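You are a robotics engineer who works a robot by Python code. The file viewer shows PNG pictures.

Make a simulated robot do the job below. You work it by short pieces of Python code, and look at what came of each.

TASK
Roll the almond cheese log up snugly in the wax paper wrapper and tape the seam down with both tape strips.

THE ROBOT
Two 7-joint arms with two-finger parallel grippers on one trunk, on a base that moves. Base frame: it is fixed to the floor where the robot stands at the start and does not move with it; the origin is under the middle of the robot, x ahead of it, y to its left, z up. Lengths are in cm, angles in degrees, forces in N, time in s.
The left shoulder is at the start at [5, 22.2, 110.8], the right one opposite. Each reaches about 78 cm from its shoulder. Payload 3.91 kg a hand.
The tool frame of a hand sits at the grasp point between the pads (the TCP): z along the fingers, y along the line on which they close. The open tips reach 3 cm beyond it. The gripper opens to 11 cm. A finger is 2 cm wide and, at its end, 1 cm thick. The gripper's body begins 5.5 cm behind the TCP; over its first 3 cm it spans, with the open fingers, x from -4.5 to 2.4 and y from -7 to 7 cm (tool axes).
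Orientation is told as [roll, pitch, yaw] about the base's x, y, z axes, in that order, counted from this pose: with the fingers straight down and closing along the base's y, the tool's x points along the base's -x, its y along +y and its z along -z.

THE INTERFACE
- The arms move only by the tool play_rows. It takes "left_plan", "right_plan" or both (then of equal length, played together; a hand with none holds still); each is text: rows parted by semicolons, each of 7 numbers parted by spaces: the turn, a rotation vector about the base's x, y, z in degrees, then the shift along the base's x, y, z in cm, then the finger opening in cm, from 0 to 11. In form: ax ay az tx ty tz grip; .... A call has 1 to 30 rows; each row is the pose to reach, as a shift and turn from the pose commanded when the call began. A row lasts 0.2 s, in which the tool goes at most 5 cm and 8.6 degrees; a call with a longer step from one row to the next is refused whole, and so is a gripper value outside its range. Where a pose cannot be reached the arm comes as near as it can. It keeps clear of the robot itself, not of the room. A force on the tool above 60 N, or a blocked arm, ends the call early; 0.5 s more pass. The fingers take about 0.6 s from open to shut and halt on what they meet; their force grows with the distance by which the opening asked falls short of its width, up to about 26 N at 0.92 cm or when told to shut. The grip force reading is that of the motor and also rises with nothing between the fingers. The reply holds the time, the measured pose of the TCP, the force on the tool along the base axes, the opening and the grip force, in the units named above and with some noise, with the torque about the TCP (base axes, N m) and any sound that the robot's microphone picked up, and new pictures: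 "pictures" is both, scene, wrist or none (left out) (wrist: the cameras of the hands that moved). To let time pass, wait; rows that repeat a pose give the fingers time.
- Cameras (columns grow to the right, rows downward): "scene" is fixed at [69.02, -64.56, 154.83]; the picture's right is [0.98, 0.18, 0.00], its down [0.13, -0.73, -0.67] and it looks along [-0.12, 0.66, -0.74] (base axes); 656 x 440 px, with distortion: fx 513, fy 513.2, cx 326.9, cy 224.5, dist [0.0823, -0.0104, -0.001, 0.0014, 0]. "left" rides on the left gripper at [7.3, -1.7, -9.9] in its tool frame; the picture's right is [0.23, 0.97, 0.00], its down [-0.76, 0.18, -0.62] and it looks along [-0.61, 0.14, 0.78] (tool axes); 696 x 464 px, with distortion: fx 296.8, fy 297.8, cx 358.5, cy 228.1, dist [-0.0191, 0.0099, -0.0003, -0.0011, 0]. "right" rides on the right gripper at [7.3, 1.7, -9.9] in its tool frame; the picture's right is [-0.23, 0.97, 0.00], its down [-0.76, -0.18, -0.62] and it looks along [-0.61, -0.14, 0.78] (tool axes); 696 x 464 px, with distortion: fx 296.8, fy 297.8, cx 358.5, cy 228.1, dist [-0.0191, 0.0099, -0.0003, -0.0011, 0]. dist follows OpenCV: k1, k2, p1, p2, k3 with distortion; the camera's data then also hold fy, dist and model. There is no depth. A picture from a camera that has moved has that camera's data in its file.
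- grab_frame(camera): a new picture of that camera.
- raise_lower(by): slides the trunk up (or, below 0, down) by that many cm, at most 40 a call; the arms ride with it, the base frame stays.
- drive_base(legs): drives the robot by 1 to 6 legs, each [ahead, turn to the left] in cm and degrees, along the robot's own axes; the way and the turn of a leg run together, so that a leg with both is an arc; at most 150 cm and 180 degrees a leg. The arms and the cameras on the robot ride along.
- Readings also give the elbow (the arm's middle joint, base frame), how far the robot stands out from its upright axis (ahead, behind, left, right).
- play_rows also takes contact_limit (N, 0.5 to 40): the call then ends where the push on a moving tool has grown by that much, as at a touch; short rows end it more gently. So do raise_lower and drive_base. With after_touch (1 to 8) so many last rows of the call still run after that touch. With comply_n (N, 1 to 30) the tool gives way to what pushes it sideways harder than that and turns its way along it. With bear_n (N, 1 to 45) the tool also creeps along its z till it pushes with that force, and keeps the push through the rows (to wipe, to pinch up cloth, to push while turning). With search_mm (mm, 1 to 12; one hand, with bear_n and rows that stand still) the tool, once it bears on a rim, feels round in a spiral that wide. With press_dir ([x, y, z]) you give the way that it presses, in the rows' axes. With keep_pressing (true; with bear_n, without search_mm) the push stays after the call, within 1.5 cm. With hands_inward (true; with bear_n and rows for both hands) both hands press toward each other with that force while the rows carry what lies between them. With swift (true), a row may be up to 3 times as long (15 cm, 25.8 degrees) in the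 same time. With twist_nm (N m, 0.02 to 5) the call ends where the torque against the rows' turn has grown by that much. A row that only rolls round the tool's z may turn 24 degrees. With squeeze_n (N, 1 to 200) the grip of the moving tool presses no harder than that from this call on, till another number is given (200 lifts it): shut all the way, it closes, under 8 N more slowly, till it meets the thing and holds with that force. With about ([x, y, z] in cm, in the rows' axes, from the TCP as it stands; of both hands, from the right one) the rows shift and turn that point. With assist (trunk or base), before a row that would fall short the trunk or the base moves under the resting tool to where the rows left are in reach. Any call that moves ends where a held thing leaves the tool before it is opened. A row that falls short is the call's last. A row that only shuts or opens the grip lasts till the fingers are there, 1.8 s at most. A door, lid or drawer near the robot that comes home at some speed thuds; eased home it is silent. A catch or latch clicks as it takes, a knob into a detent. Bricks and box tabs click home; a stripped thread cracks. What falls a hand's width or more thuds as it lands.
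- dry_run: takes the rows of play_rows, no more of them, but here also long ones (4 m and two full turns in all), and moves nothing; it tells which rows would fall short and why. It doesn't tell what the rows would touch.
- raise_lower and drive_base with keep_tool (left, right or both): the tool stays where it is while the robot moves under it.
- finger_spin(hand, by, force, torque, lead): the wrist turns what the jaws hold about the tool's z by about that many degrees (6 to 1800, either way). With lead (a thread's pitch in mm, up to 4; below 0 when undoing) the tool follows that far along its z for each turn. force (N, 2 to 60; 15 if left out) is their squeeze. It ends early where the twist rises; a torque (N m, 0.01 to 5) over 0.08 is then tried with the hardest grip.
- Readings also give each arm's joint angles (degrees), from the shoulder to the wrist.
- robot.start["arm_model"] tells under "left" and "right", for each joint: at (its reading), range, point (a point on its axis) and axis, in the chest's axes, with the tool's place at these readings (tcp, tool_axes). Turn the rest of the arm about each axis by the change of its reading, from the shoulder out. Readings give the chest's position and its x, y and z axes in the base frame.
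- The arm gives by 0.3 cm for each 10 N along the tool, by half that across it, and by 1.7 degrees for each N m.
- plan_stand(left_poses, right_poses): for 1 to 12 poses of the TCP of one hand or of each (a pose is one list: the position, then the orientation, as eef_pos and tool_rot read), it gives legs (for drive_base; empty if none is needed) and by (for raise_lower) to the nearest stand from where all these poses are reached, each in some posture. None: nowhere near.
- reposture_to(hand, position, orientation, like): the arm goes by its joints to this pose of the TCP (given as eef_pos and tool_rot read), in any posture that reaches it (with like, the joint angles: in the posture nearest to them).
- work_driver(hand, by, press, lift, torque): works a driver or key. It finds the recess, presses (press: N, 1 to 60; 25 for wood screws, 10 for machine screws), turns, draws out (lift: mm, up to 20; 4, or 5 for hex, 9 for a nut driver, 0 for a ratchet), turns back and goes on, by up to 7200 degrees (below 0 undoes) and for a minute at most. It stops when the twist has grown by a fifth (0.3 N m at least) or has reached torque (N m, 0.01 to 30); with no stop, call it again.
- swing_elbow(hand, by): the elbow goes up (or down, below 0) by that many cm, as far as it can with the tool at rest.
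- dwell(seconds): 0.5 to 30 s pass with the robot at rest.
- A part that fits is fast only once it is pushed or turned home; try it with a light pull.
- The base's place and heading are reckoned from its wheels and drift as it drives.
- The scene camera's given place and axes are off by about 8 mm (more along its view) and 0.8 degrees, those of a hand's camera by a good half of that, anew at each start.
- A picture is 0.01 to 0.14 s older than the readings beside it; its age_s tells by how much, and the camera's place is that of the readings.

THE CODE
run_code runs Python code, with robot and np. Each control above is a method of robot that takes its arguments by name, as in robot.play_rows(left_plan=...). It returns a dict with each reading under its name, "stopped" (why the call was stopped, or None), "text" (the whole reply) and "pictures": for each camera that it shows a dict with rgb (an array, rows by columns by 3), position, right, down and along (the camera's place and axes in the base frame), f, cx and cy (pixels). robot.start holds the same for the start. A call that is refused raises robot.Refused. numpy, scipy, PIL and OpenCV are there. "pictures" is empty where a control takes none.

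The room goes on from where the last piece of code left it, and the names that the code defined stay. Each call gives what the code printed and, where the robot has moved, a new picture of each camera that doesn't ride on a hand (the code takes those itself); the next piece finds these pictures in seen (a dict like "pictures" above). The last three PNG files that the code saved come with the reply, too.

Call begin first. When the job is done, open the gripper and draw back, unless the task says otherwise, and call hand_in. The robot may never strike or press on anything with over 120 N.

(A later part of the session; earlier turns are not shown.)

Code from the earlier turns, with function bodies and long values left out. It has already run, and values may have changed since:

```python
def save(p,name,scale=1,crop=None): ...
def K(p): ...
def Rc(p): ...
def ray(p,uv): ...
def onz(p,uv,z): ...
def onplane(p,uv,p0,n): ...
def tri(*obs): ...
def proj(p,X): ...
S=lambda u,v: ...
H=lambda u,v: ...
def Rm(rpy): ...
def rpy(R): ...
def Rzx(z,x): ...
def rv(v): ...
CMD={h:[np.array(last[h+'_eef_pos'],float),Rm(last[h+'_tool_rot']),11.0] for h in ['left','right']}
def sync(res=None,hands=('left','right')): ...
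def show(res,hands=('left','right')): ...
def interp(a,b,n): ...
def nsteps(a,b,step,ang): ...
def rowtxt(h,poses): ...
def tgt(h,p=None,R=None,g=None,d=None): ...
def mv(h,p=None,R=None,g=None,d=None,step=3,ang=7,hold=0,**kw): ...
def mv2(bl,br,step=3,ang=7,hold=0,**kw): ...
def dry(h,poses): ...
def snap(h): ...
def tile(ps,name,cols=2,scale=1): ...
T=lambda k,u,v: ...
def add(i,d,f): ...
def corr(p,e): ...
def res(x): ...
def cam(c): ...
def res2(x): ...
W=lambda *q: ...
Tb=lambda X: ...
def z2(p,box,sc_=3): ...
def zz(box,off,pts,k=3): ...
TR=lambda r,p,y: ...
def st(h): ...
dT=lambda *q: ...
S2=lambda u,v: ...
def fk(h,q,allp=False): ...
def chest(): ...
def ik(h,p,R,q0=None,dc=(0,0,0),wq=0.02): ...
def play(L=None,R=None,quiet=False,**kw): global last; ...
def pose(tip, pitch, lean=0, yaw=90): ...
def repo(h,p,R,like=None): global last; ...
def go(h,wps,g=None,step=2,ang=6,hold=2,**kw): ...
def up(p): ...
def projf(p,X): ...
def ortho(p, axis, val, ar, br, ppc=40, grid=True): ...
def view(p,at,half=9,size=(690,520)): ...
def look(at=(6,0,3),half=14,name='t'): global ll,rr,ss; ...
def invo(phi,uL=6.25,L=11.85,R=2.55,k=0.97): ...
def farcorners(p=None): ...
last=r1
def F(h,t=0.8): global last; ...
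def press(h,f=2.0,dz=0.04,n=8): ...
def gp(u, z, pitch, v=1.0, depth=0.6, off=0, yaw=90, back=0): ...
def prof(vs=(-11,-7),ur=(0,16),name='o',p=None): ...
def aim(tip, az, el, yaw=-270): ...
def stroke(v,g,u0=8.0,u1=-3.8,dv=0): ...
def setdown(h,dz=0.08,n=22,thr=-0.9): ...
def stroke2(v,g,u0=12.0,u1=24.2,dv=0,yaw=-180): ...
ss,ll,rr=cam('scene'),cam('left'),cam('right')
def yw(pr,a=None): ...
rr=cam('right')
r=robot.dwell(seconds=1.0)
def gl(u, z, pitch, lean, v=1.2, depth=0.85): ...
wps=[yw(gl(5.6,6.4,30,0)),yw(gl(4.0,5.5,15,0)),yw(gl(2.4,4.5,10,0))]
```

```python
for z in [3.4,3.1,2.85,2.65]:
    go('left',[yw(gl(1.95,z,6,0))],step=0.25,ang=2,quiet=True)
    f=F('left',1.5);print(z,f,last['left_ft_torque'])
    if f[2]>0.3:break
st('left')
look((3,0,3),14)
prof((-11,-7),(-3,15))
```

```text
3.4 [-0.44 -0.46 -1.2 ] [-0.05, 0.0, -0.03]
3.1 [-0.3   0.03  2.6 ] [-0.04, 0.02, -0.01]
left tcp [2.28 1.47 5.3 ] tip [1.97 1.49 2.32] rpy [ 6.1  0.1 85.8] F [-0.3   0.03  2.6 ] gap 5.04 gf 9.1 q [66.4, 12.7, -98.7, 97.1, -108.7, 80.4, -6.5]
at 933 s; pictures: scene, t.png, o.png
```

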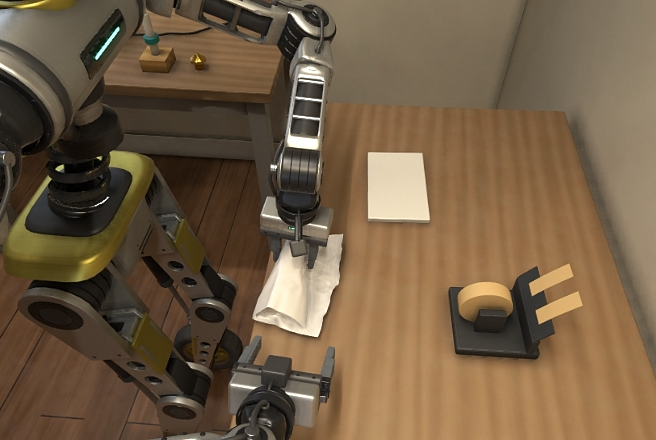

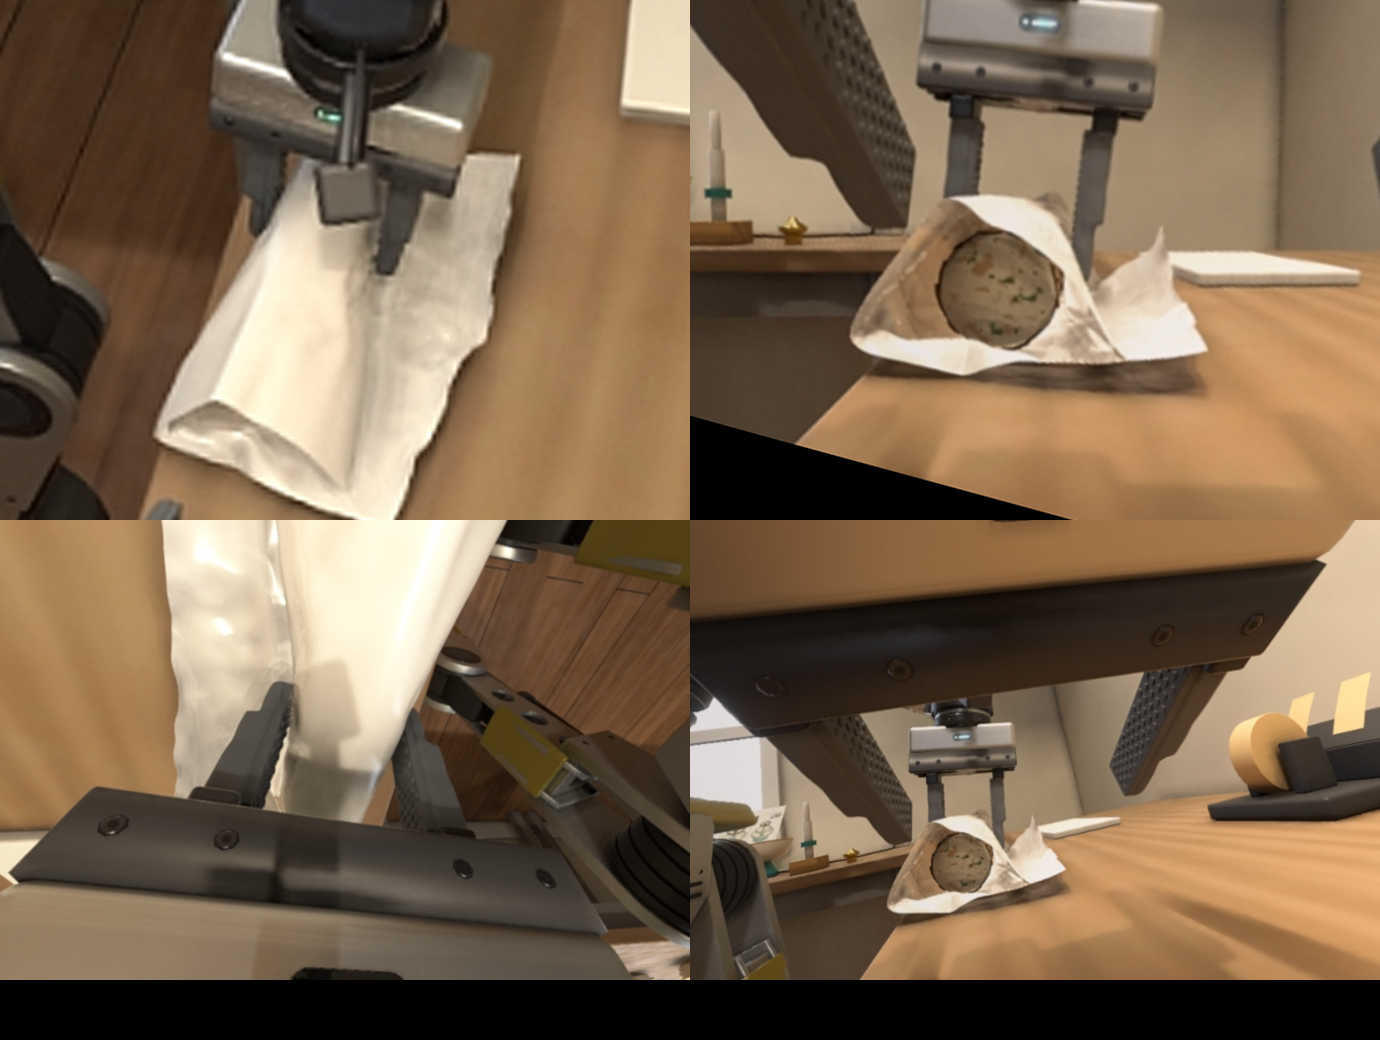

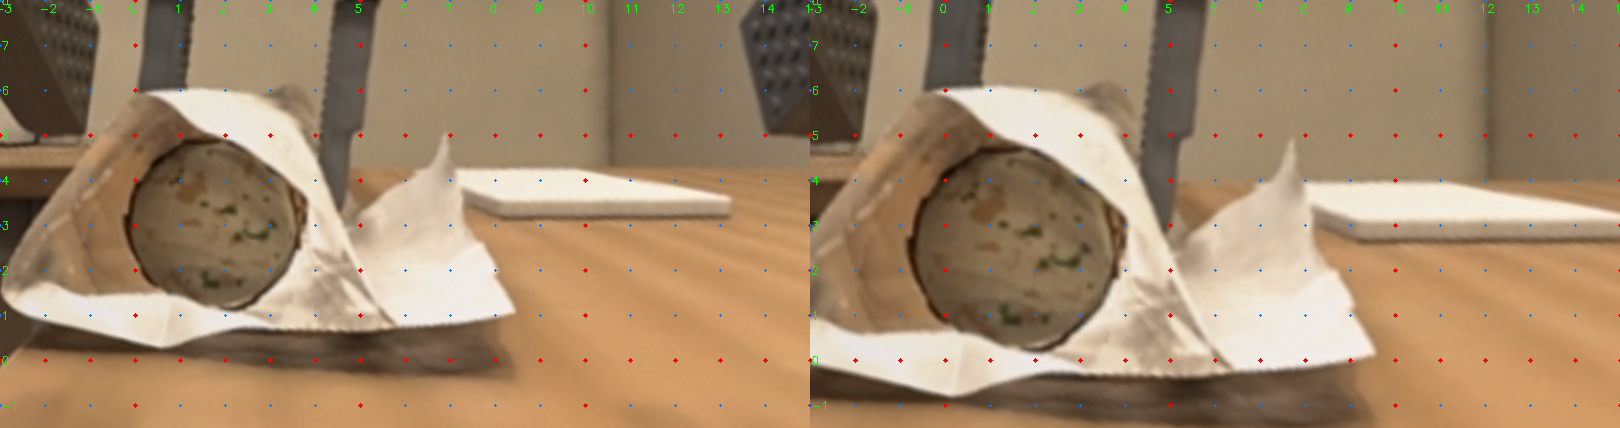

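```python
go('left',[yw(gl(1.95,3.22,6,0))],step=0.25,quiet=True)
mv('left',g=5.7,hold=4,squeeze_n=200)
go('left',[yw(gl(1.95,2.55,4,0,depth=1.3))],step=0.25,ang=2)
mv('left',g=0,hold=6,squeeze_n=12)
print(F('left',1.0))
look((3,0,3),14)
tile([ortho(ss,'z',0.5,(-6,16),(-14,14),30),ortho(ll,'z',0.5,(-6,16),(-14,14),30)],'o')
```

```text
left tcp [2.27 1.48 5.31] tip [1.96 1.5  2.33] rpy [ 6.   0.1 85.8] F [0.13 0.29 0.8 ] gap 5.75 gf 0.0 q [66.4, 12.7, -98.7, 97.2, -108.7, 80.4, -6.5]
left tcp [2.13 1.5  4.28] tip [1.89 1.53 1.29] rpy [ 4.6 -0.3 85.8] F [-0.66  0.46 -0.4 ] gap 5.75 gf 0.0 q [65.6, 12.3, -100.1, 96.9, -111.5, 79.3, -5.4]
left tcp [2.14 1.53 4.29] tip [1.92 1.55 1.3 ] rpy [ 4.2 -0.1 85.9] F [-0.38  0.23 -0.4 ] gap 5.12 gf 10.7 q [65.5, 12.6, -100.2, 97.4, -112.0, 79.0, -5.1]
[ 0.56 -0.45  1.2 ]
at 944 s; pictures: scene, t.png, o.png
```

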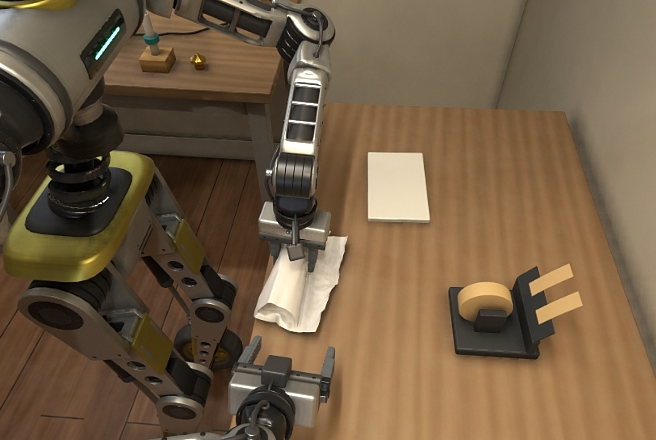

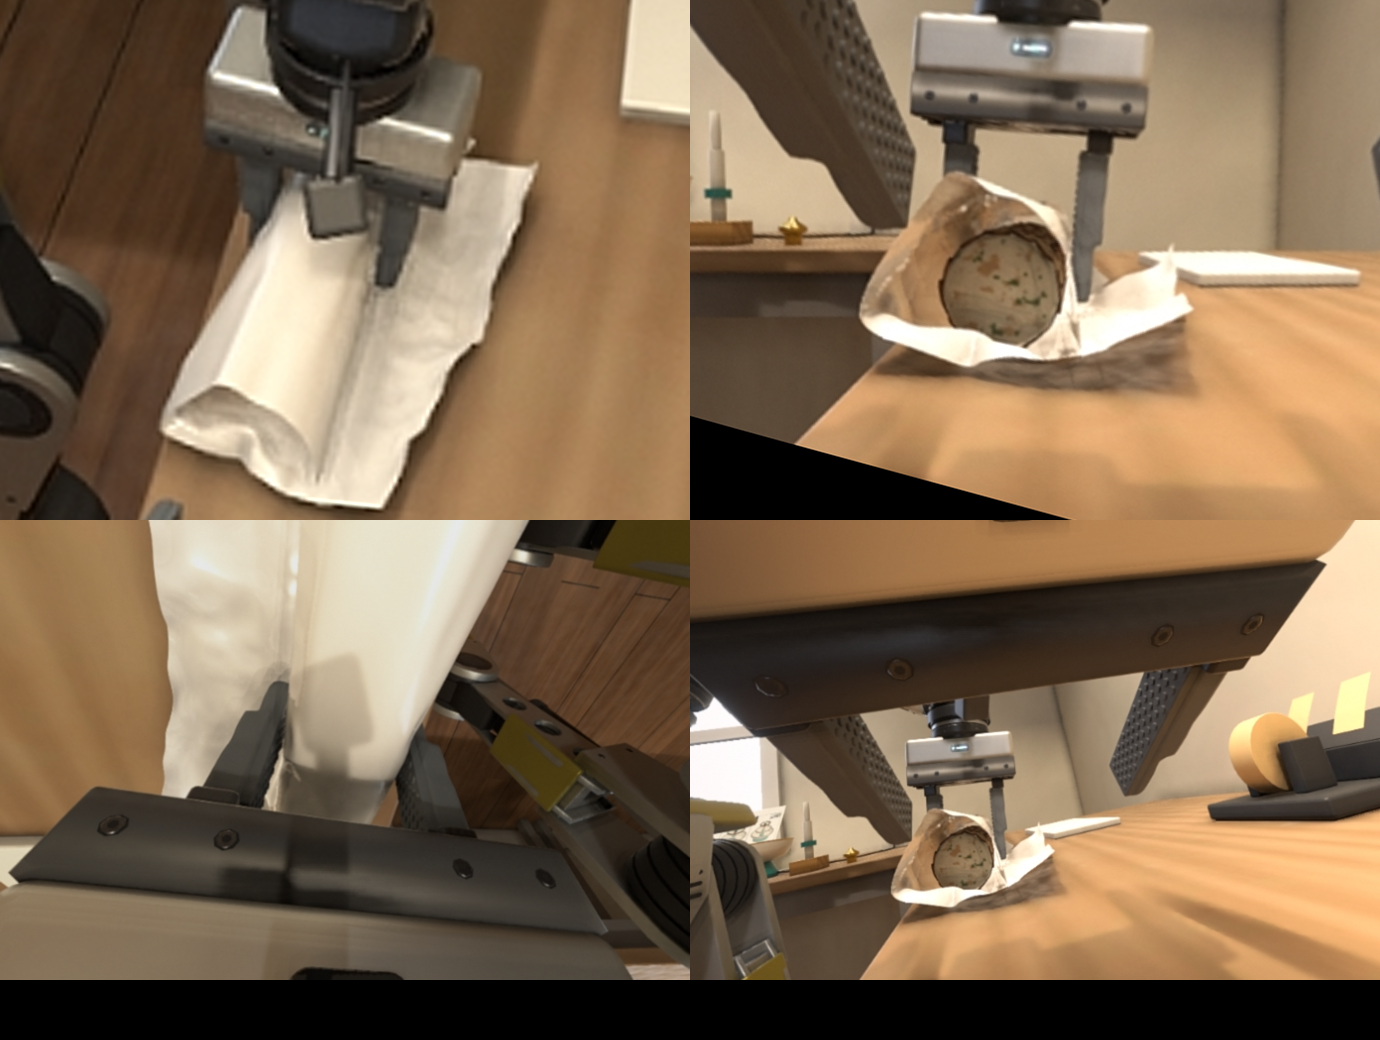

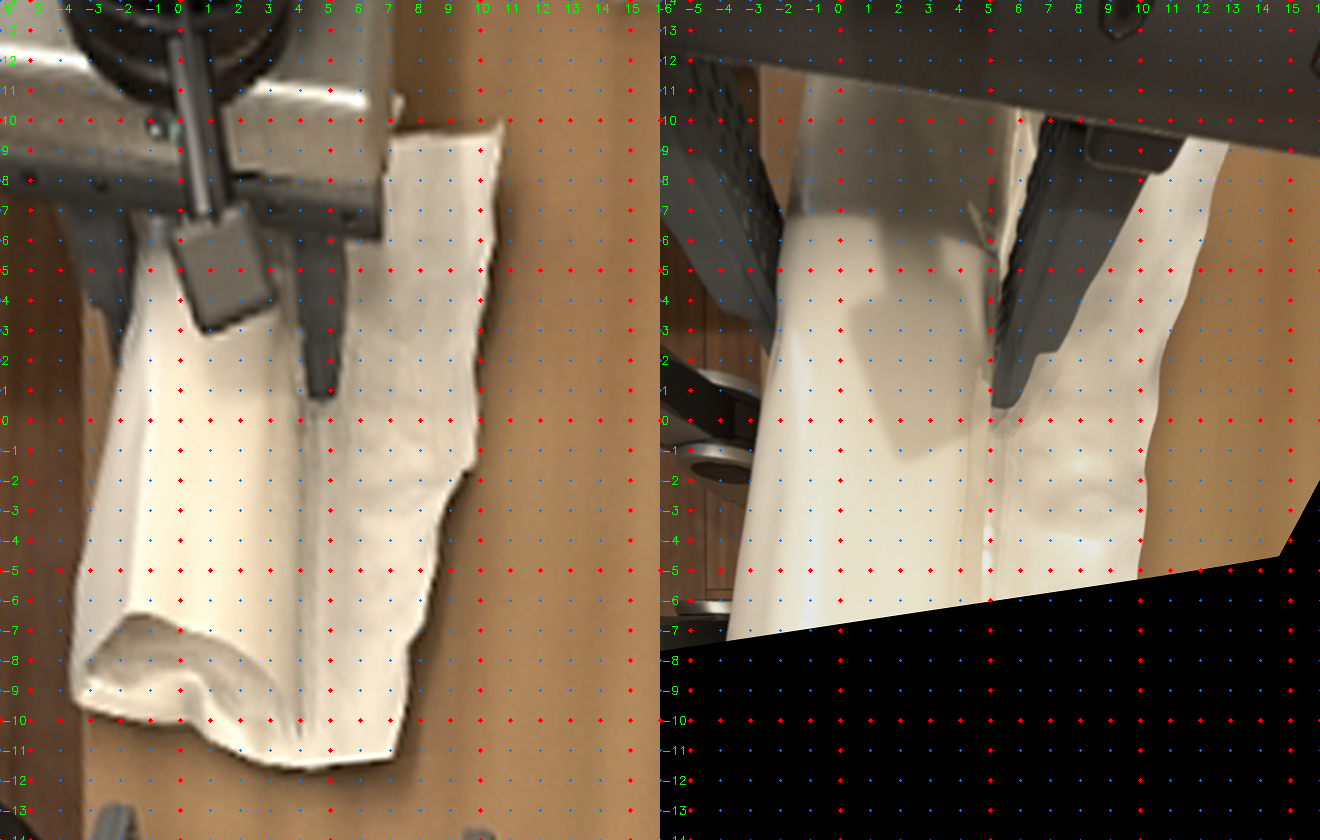

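```python
go('left',[yw(gl(1.95,2.95,4,0,depth=1.3))],step=0.2,quiet=True)
mv('right',g=0,hold=6,squeeze_n=200)
w=[pose((7.0,-14,6.5),0,-50,-270),pose((7.0,-8.3,4.0),0,-45,-270)]
dry('right',[list(x)+[0] for x in w+[pose((7.0,-8.3,0.8),0,-45,-270),pose((11,-8.3,0.8),0,-45,-270)]])
go('right',w,step=1.2,ang=4)
look((4,-2,3),14)
prof((-11,-8),(-3,15))
```

```text
right tcp [  4.85 -19.74   7.47] tip [  5.03 -17.1    6.07] rpy [ -0.3 -62.2  86.4] F [-0.4   0.03  0.6 ] gap 0.0 gf 20.3 q [2.1, 56.3, -24.7, 95.4, -61.0, 63.4, 86.1]
every row is in reach
right tcp [  6.97 -10.49   6.26] tip [ 6.98 -8.37  4.14] rpy [ -0.5 -45.   90.4] F [-0.73 -0.34  1.  ] gap 0.0 gf 20.2 q [20.2, 47.3, -42.9, 103.2, -92.6, 61.2, 115.9]
at 950 s; pictures: scene, t.png, o.png
```

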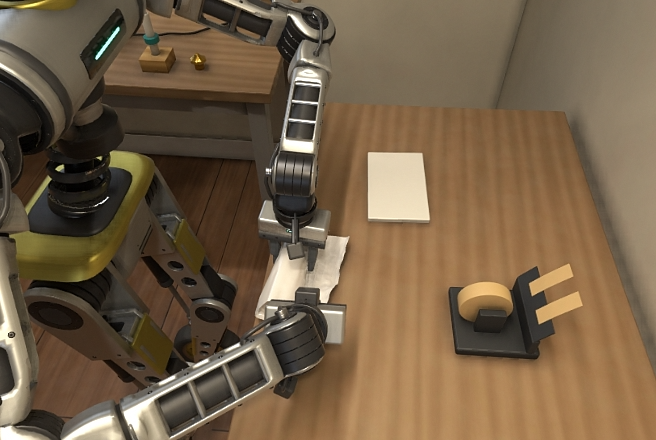

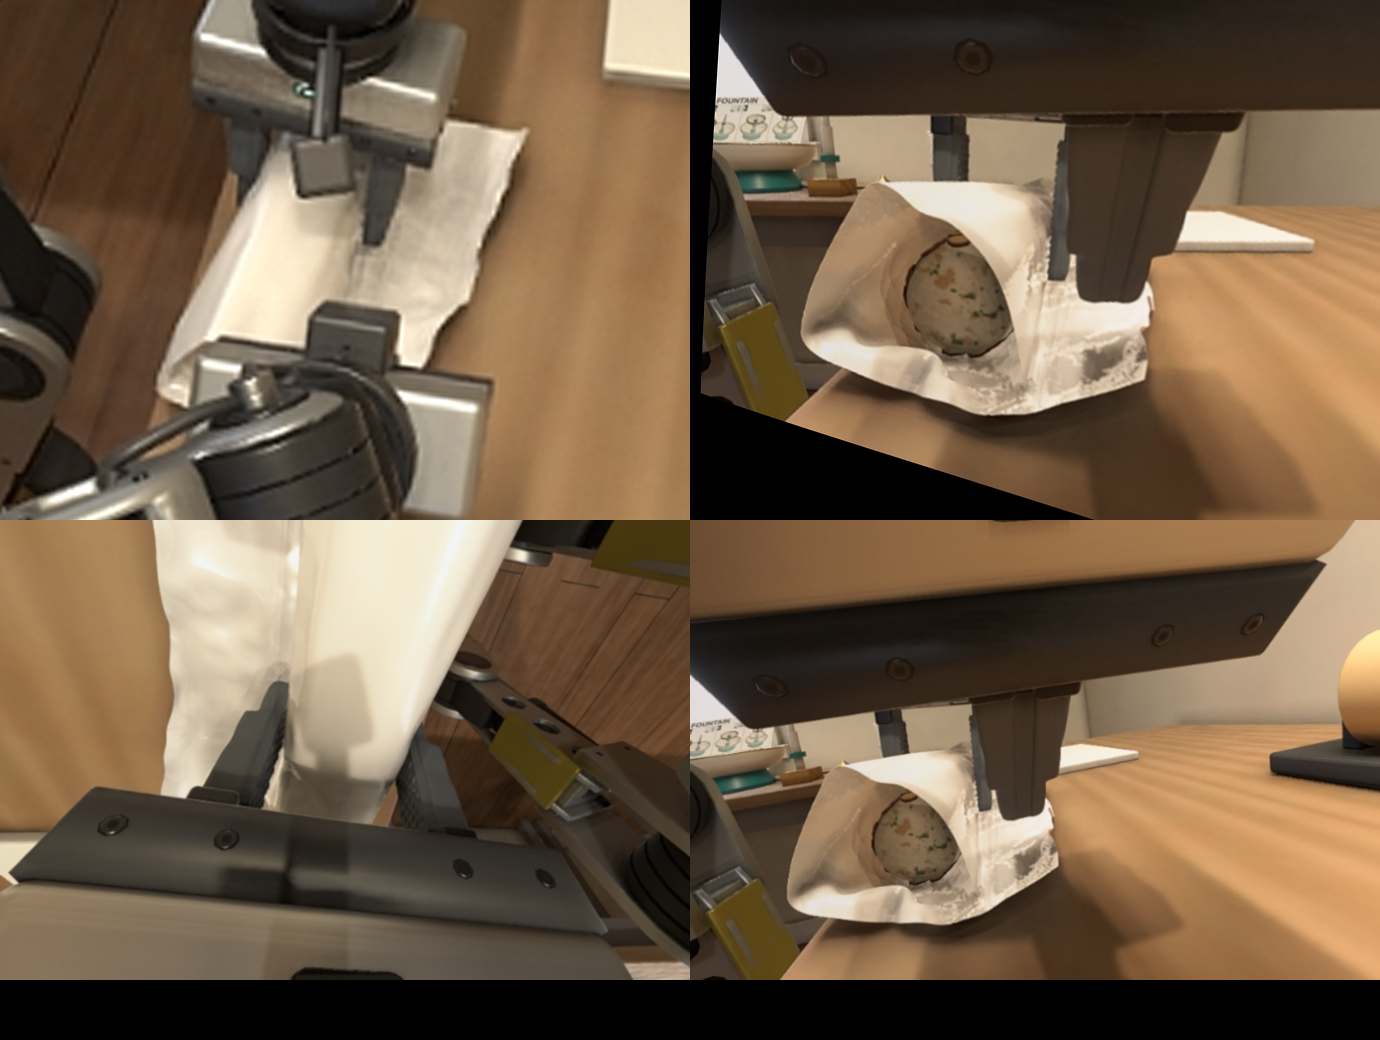

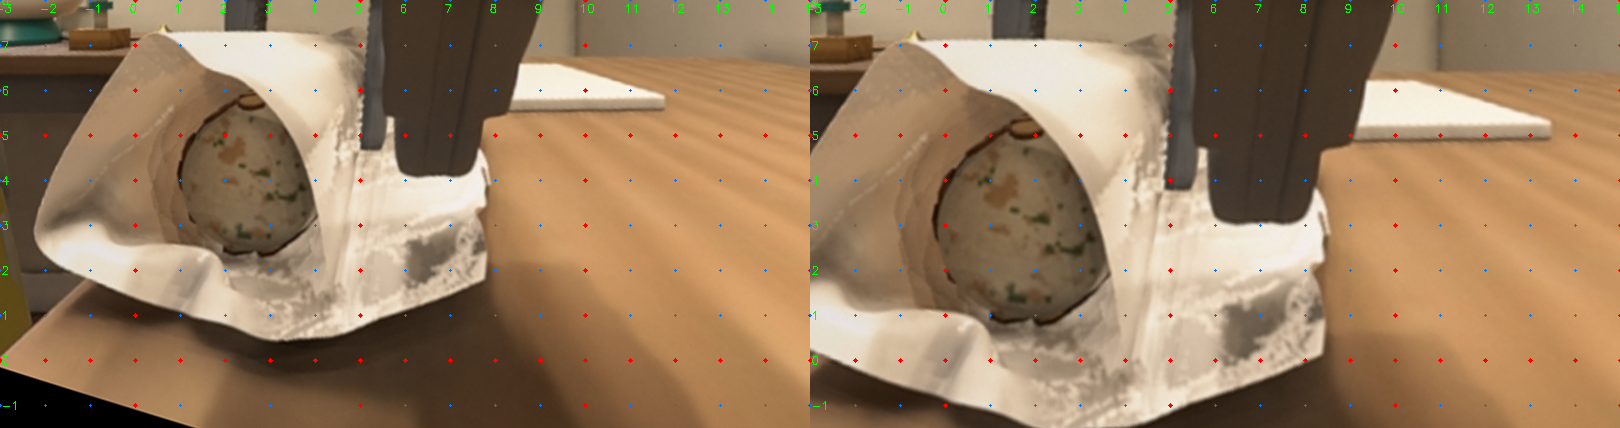

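```python
go('left',[yw(gl(1.95,3.3,4,0,depth=1.3))],step=0.2,quiet=True)
go('right',[pose((6.8,-8.3,1.05),0,-45,-270)],step=0.5)
press('right',2.5,0.05,10)
print(F('left'))
mv('right',d=dT(1.5,0,0),step=0.2,hold=2)
print(F('left'),F('right'))
look((4,-2,3),14)
prof((-11,-8),(-3,15))
```

```text
right tcp [  6.71 -10.57   3.21] tip [ 6.72 -8.45  1.09] rpy [ -0.4 -45.   90.4] F [0.03 0.3  0.2 ] gap 0.0 gf 20.3 q [18.5, 45.4, -44.0, 99.0, -93.1, 59.1, 111.7]
press right 9 [-0.22 -0.28  3.  ]
right tcp [  6.8  -10.62   2.88] tip [ 6.8  -8.49  0.76] rpy [ -0.5 -45.1  90.5] F [-0.22 -0.28  3.  ] gap 0.0 gf 20.1 q [18.4, 45.1, -44.1, 98.3, -92.9, 58.9, 110.9]
[ 0.78 -0.27 -1.9 ]
right tcp [  8.11 -10.39   2.97] tip [ 8.11 -8.26  0.86] rpy [ -0.3 -45.3  90.4] F [-1.93 -0.24  5.9 ] gap 0.0 gf 20.0 q [20.7, 43.2, -44.2, 94.8, -92.1, 60.5, 109.7]
[ 1.64 -1.95 -1.9 ] [-3.48  0.4   5.3 ]
at 969 s; pictures: scene, t.png, o.png
```

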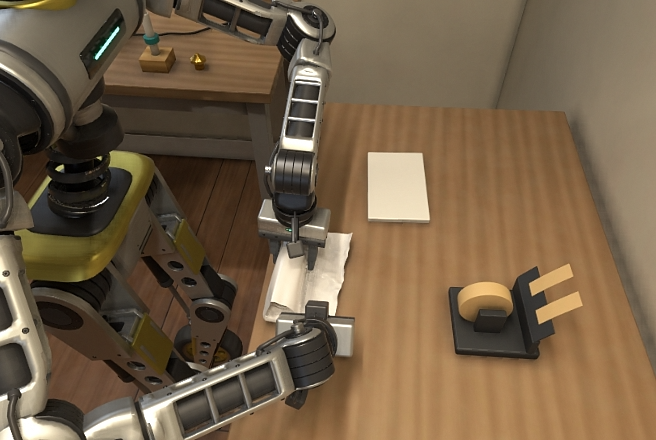

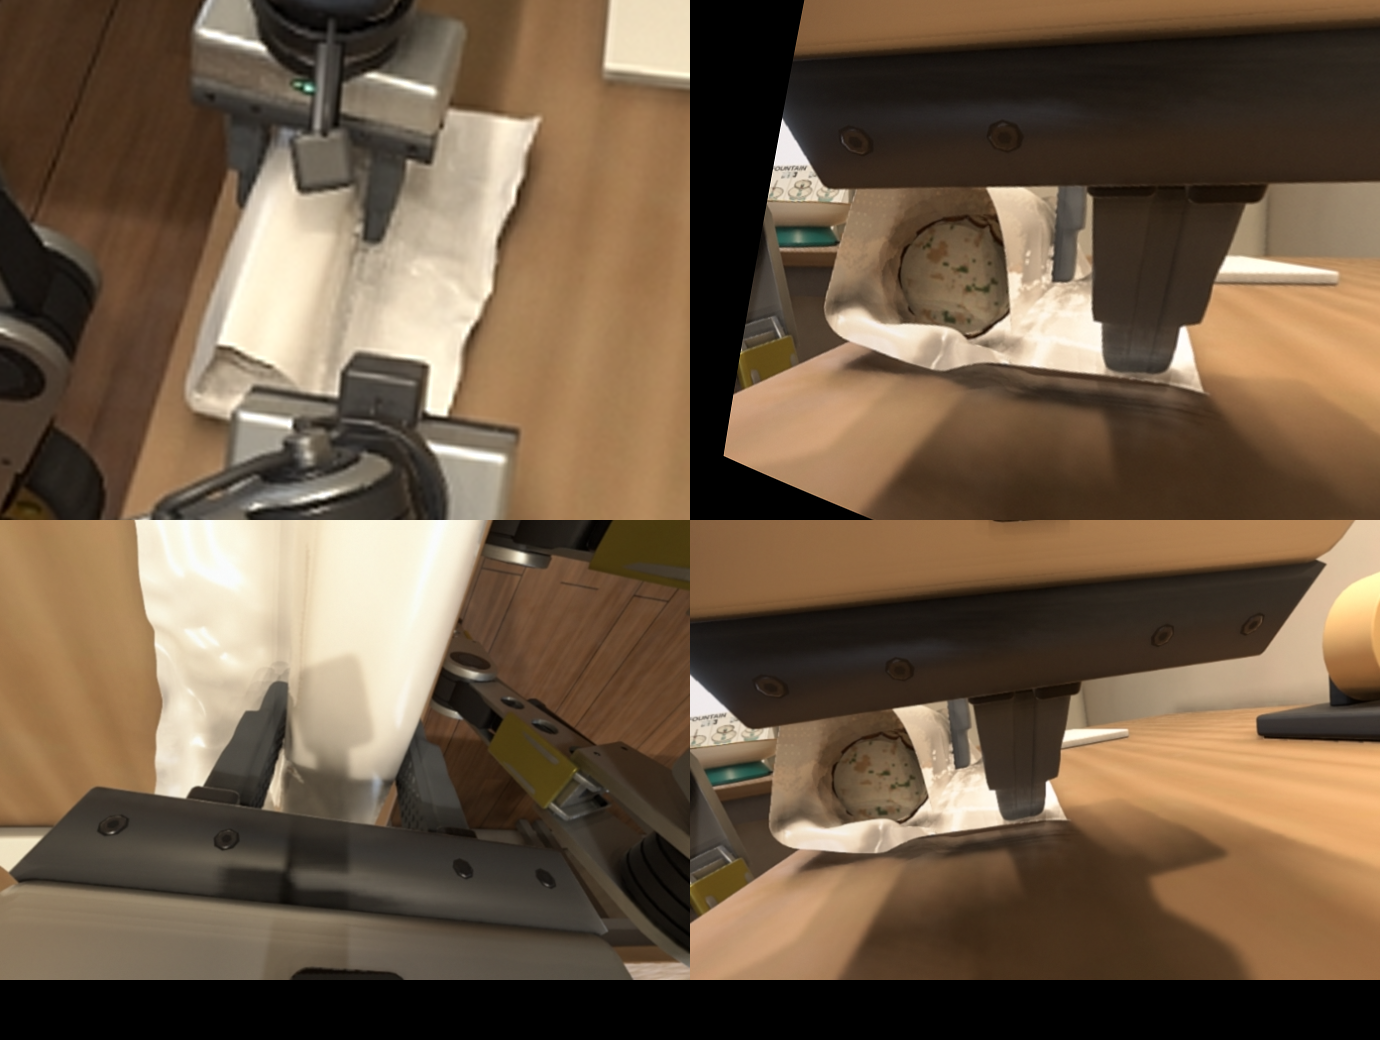

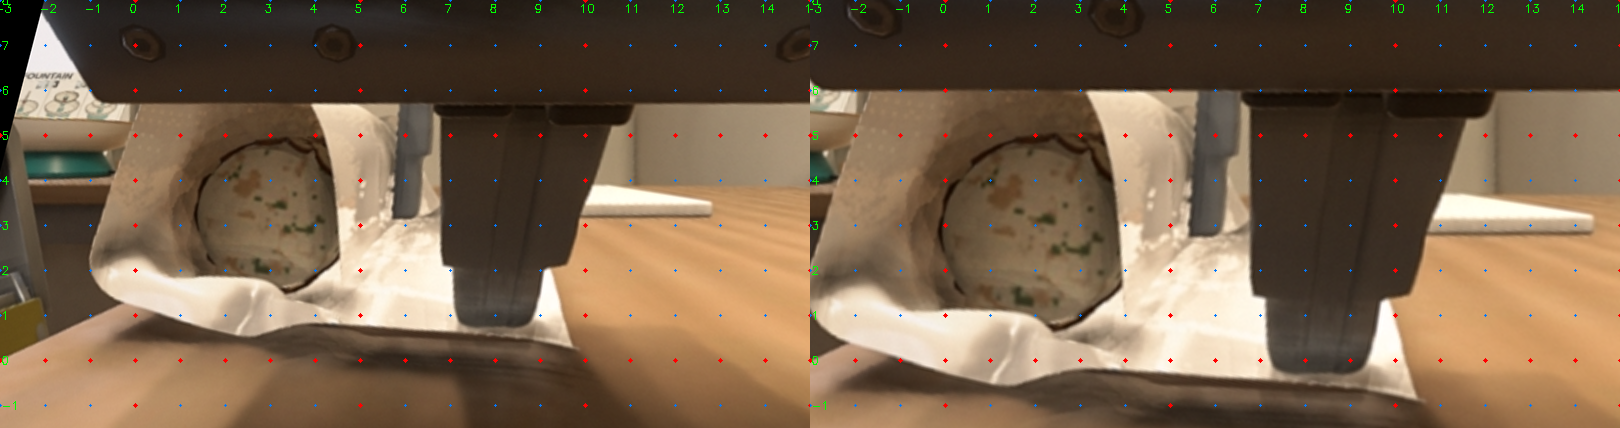

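```python
tile([view(rr,(5,0,3),7,(1000,700))],'a',cols=1)
go('left',[yw(gl(1.95,2.6,4,0,depth=1.3))],step=0.2,quiet=True)
print(F('left'),F('right'))
mv('left',g=6.4,hold=4,squeeze_n=200)
go('left',[yw(gl(1.95,2.55,4,0,depth=0.3)),yw(gl(1.95,2.55,-23,0,depth=0.2))],step=0.4,ang=4)
look((4,0,3),14)
prof((-11,-7),(-3,15))
```

```text
[ 1.35 -0.62 -0.6 ] [-2.17  0.49  5.8 ]
left tcp [2.23 1.61 4.26] tip [2.01 1.62 1.27] rpy [ 4.1  0.1 85.9] F [-0.19  0.12  0.  ] gap 6.39 gf 0.0 q [65.6, 12.7, -100.1, 97.5, -112.0, 79.0, -5.0]
left tcp [0.93 1.68 5.09] tip [2.08 1.6  2.32] rpy [-22.6   0.   85.9] F [ 0.02  0.2  -0.8 ] gap 6.39 gf 0.0 q [66.8, 11.3, -111.1, 113.7, -143.6, 84.8, 19.9]
at 976 s; pictures: scene, a.png, t.png, o.png
```

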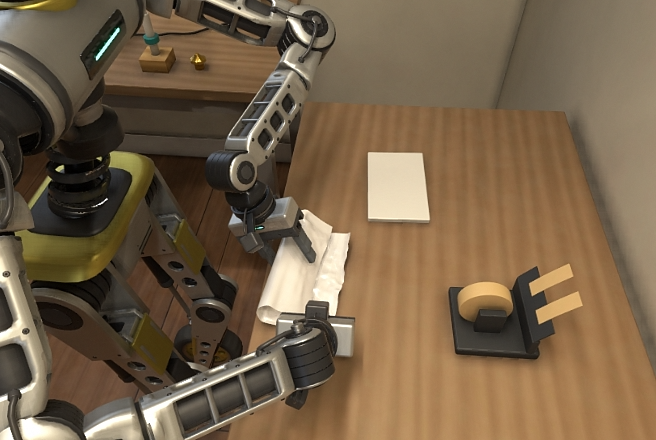

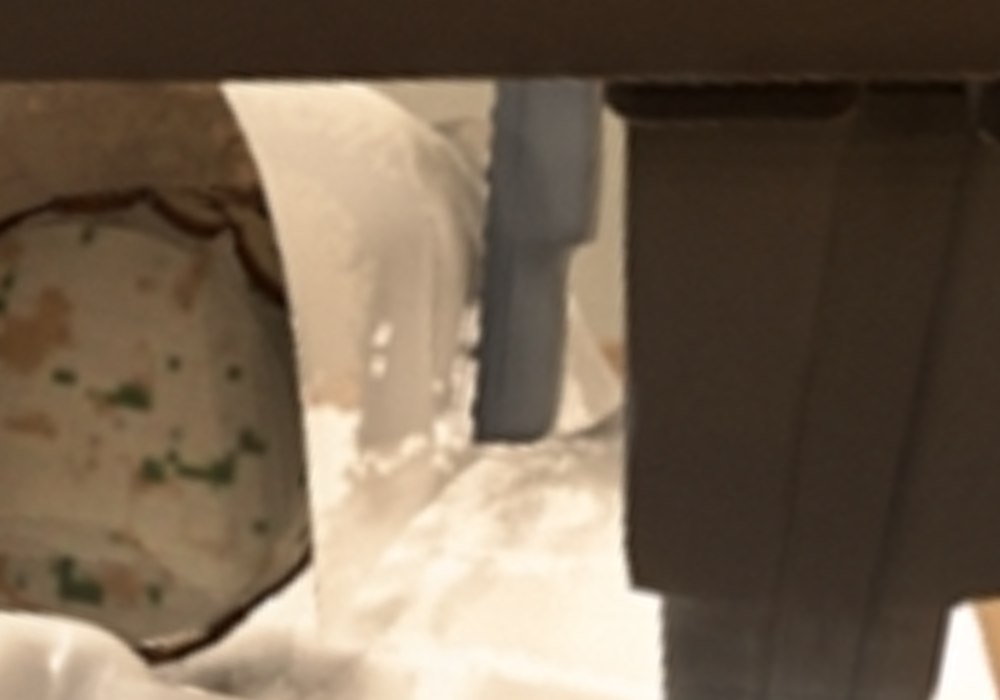

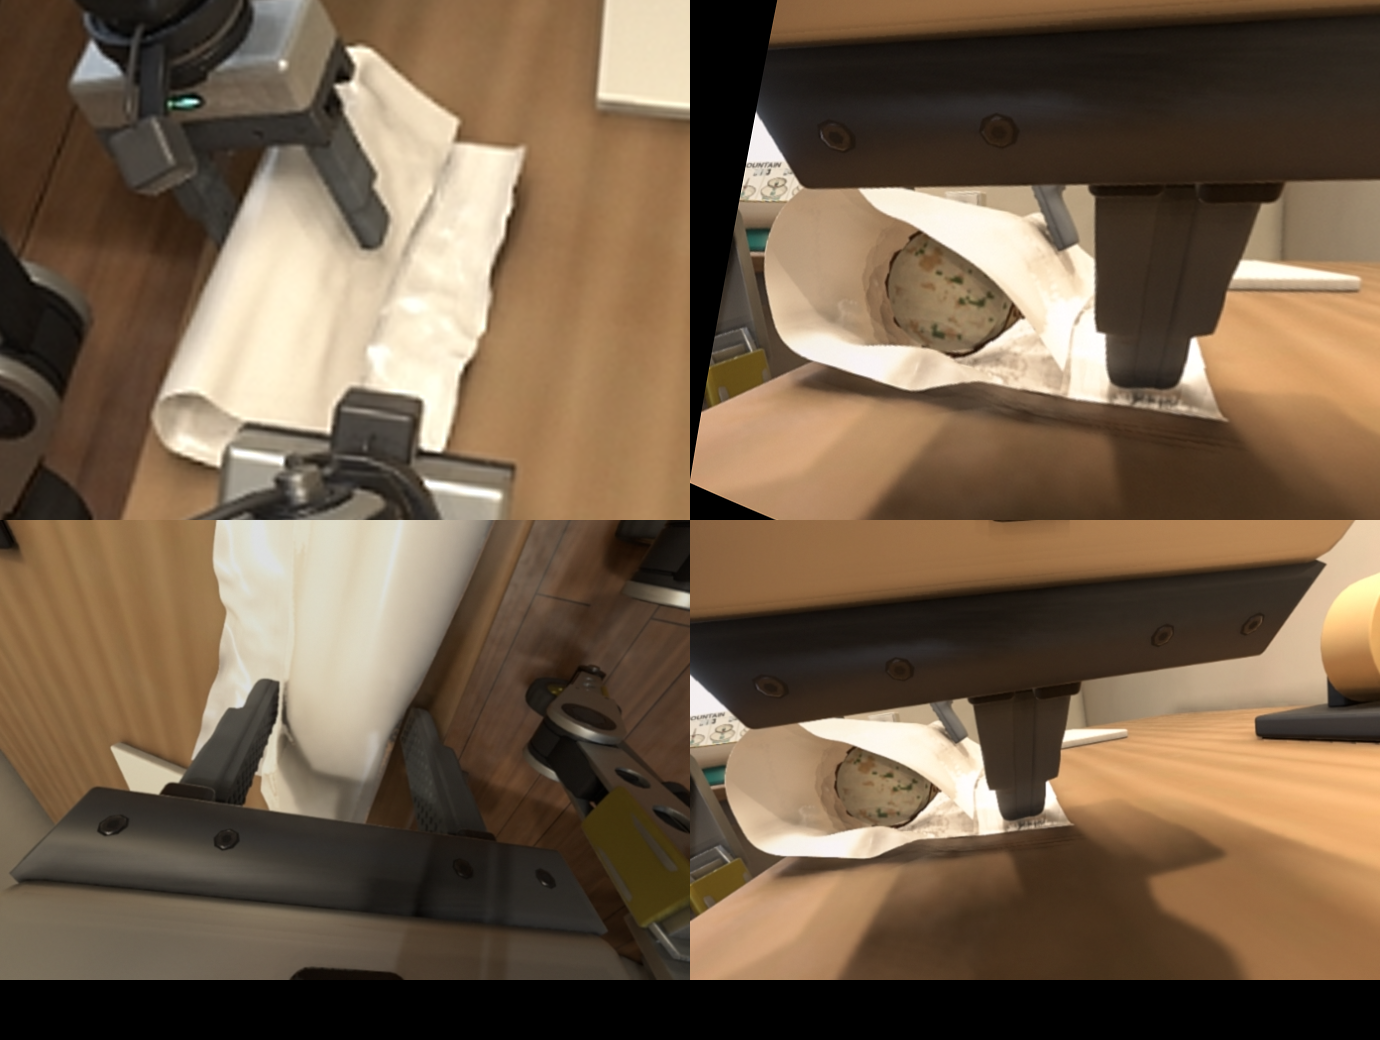

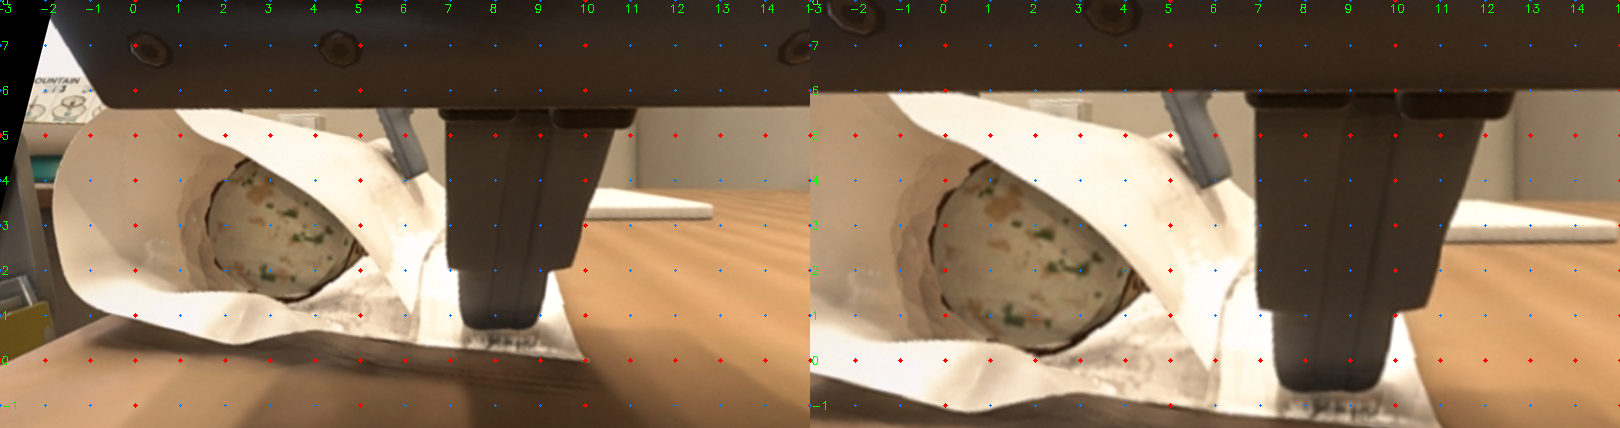

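```python
VG=3.2
go('left',[yw(gl(2.05,2.55,-23,0,v=VG,depth=0.2))],step=0.4,quiet=True)
mv('left',g=5.8,hold=4,squeeze_n=200,quiet=True)
go('left',[yw(gl(2.05,2.55,-23,0,v=VG,depth=1.0))],step=0.2)
print(F('left'))
mv('left',g=0,hold=6,squeeze_n=13)
print(F('left'),F('right'))
look((4,0,3),14)
prof((-11,-7),(-3,15))
```

```text
left tcp [1.63 3.7  4.49] tip [2.78 3.61 1.72] rpy [-22.6   0.   85.8] F [-0.82 -0.23  0.9 ] gap 5.83 gf 0.0 q [67.1, 14.9, -112.2, 114.9, -144.8, 82.6, 18.9]
[-0.19  0.12  0.2 ]
left tcp [1.6  3.7  4.45] tip [2.76 3.62 1.68] rpy [-22.7   0.   85.9] F [ 0.65 -0.56 -0.7 ] gap 5.15 gf 12.9 q [67.0, 14.9, -112.3, 115.0, -145.1, 82.6, 19.0]
[ 0.53  0.36 -0.6 ] [-1.81 -0.05  5.4 ]
at 985 s; pictures: scene, t.png, o.png
```

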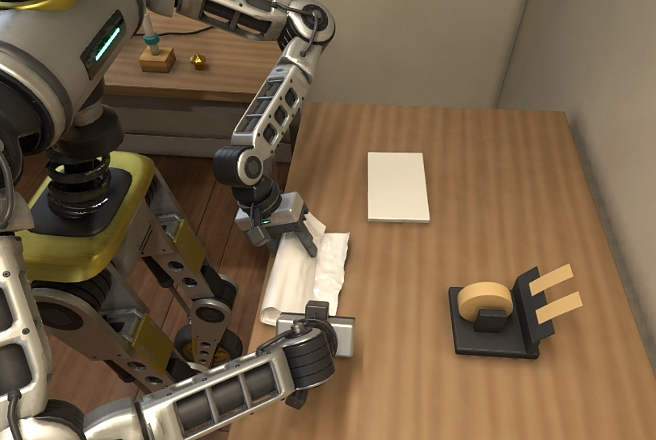

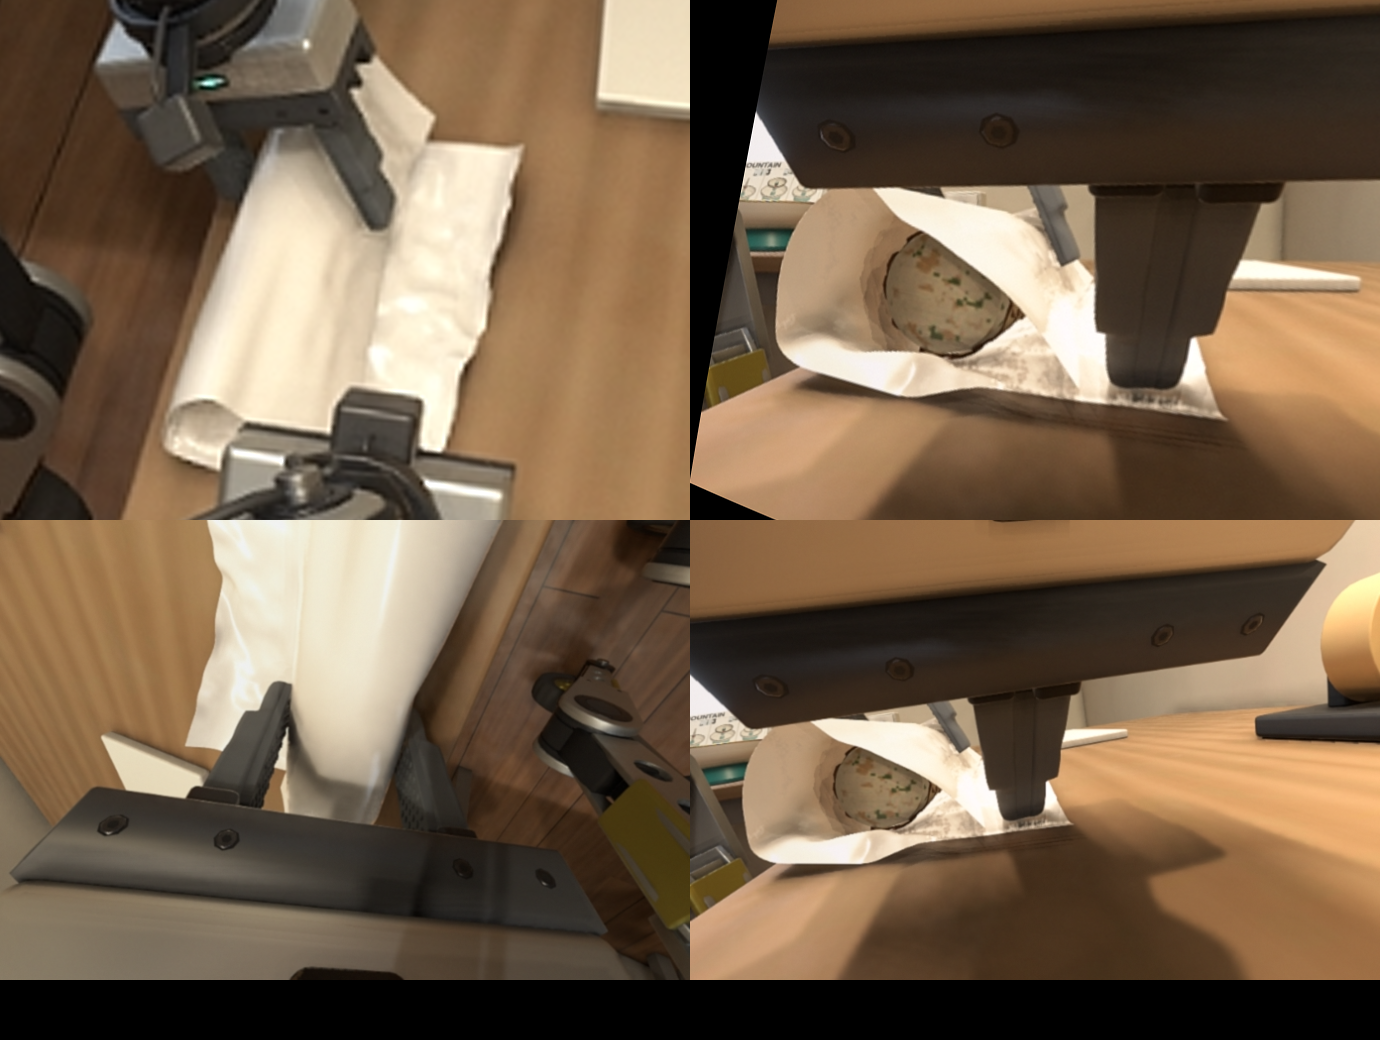

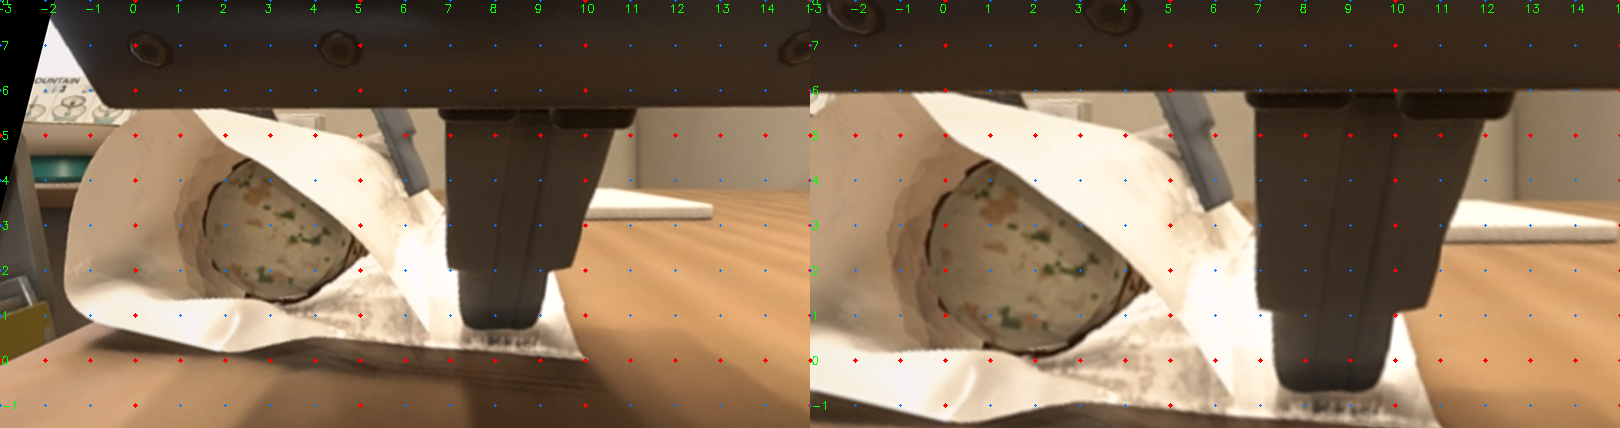

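```python
def LS(u,z,p,step=0.2,ang=2.5,**k):
    global LP
    LP=(u,z,p);return go('left',[yw(gl(u,z,p,0,v=VG,depth=DG))],step=step,ang=ang,quiet=True,**k)
DG=1.0
LS(2.05,3.2,-20)
print(F('left',1.2))
LS(2.05,3.5,-10)
print(F('left',1.2),F('right'))
look((4,0,3),14)
prof((-11,-7),(-3,15))
```

```text
[ 1.22 -1.01 -1.6 ]
[ 1.72 -2.16 -2.8 ] [-1.96  1.77  6.1 ]
at 991 s; pictures: scene, t.png, o.png
```

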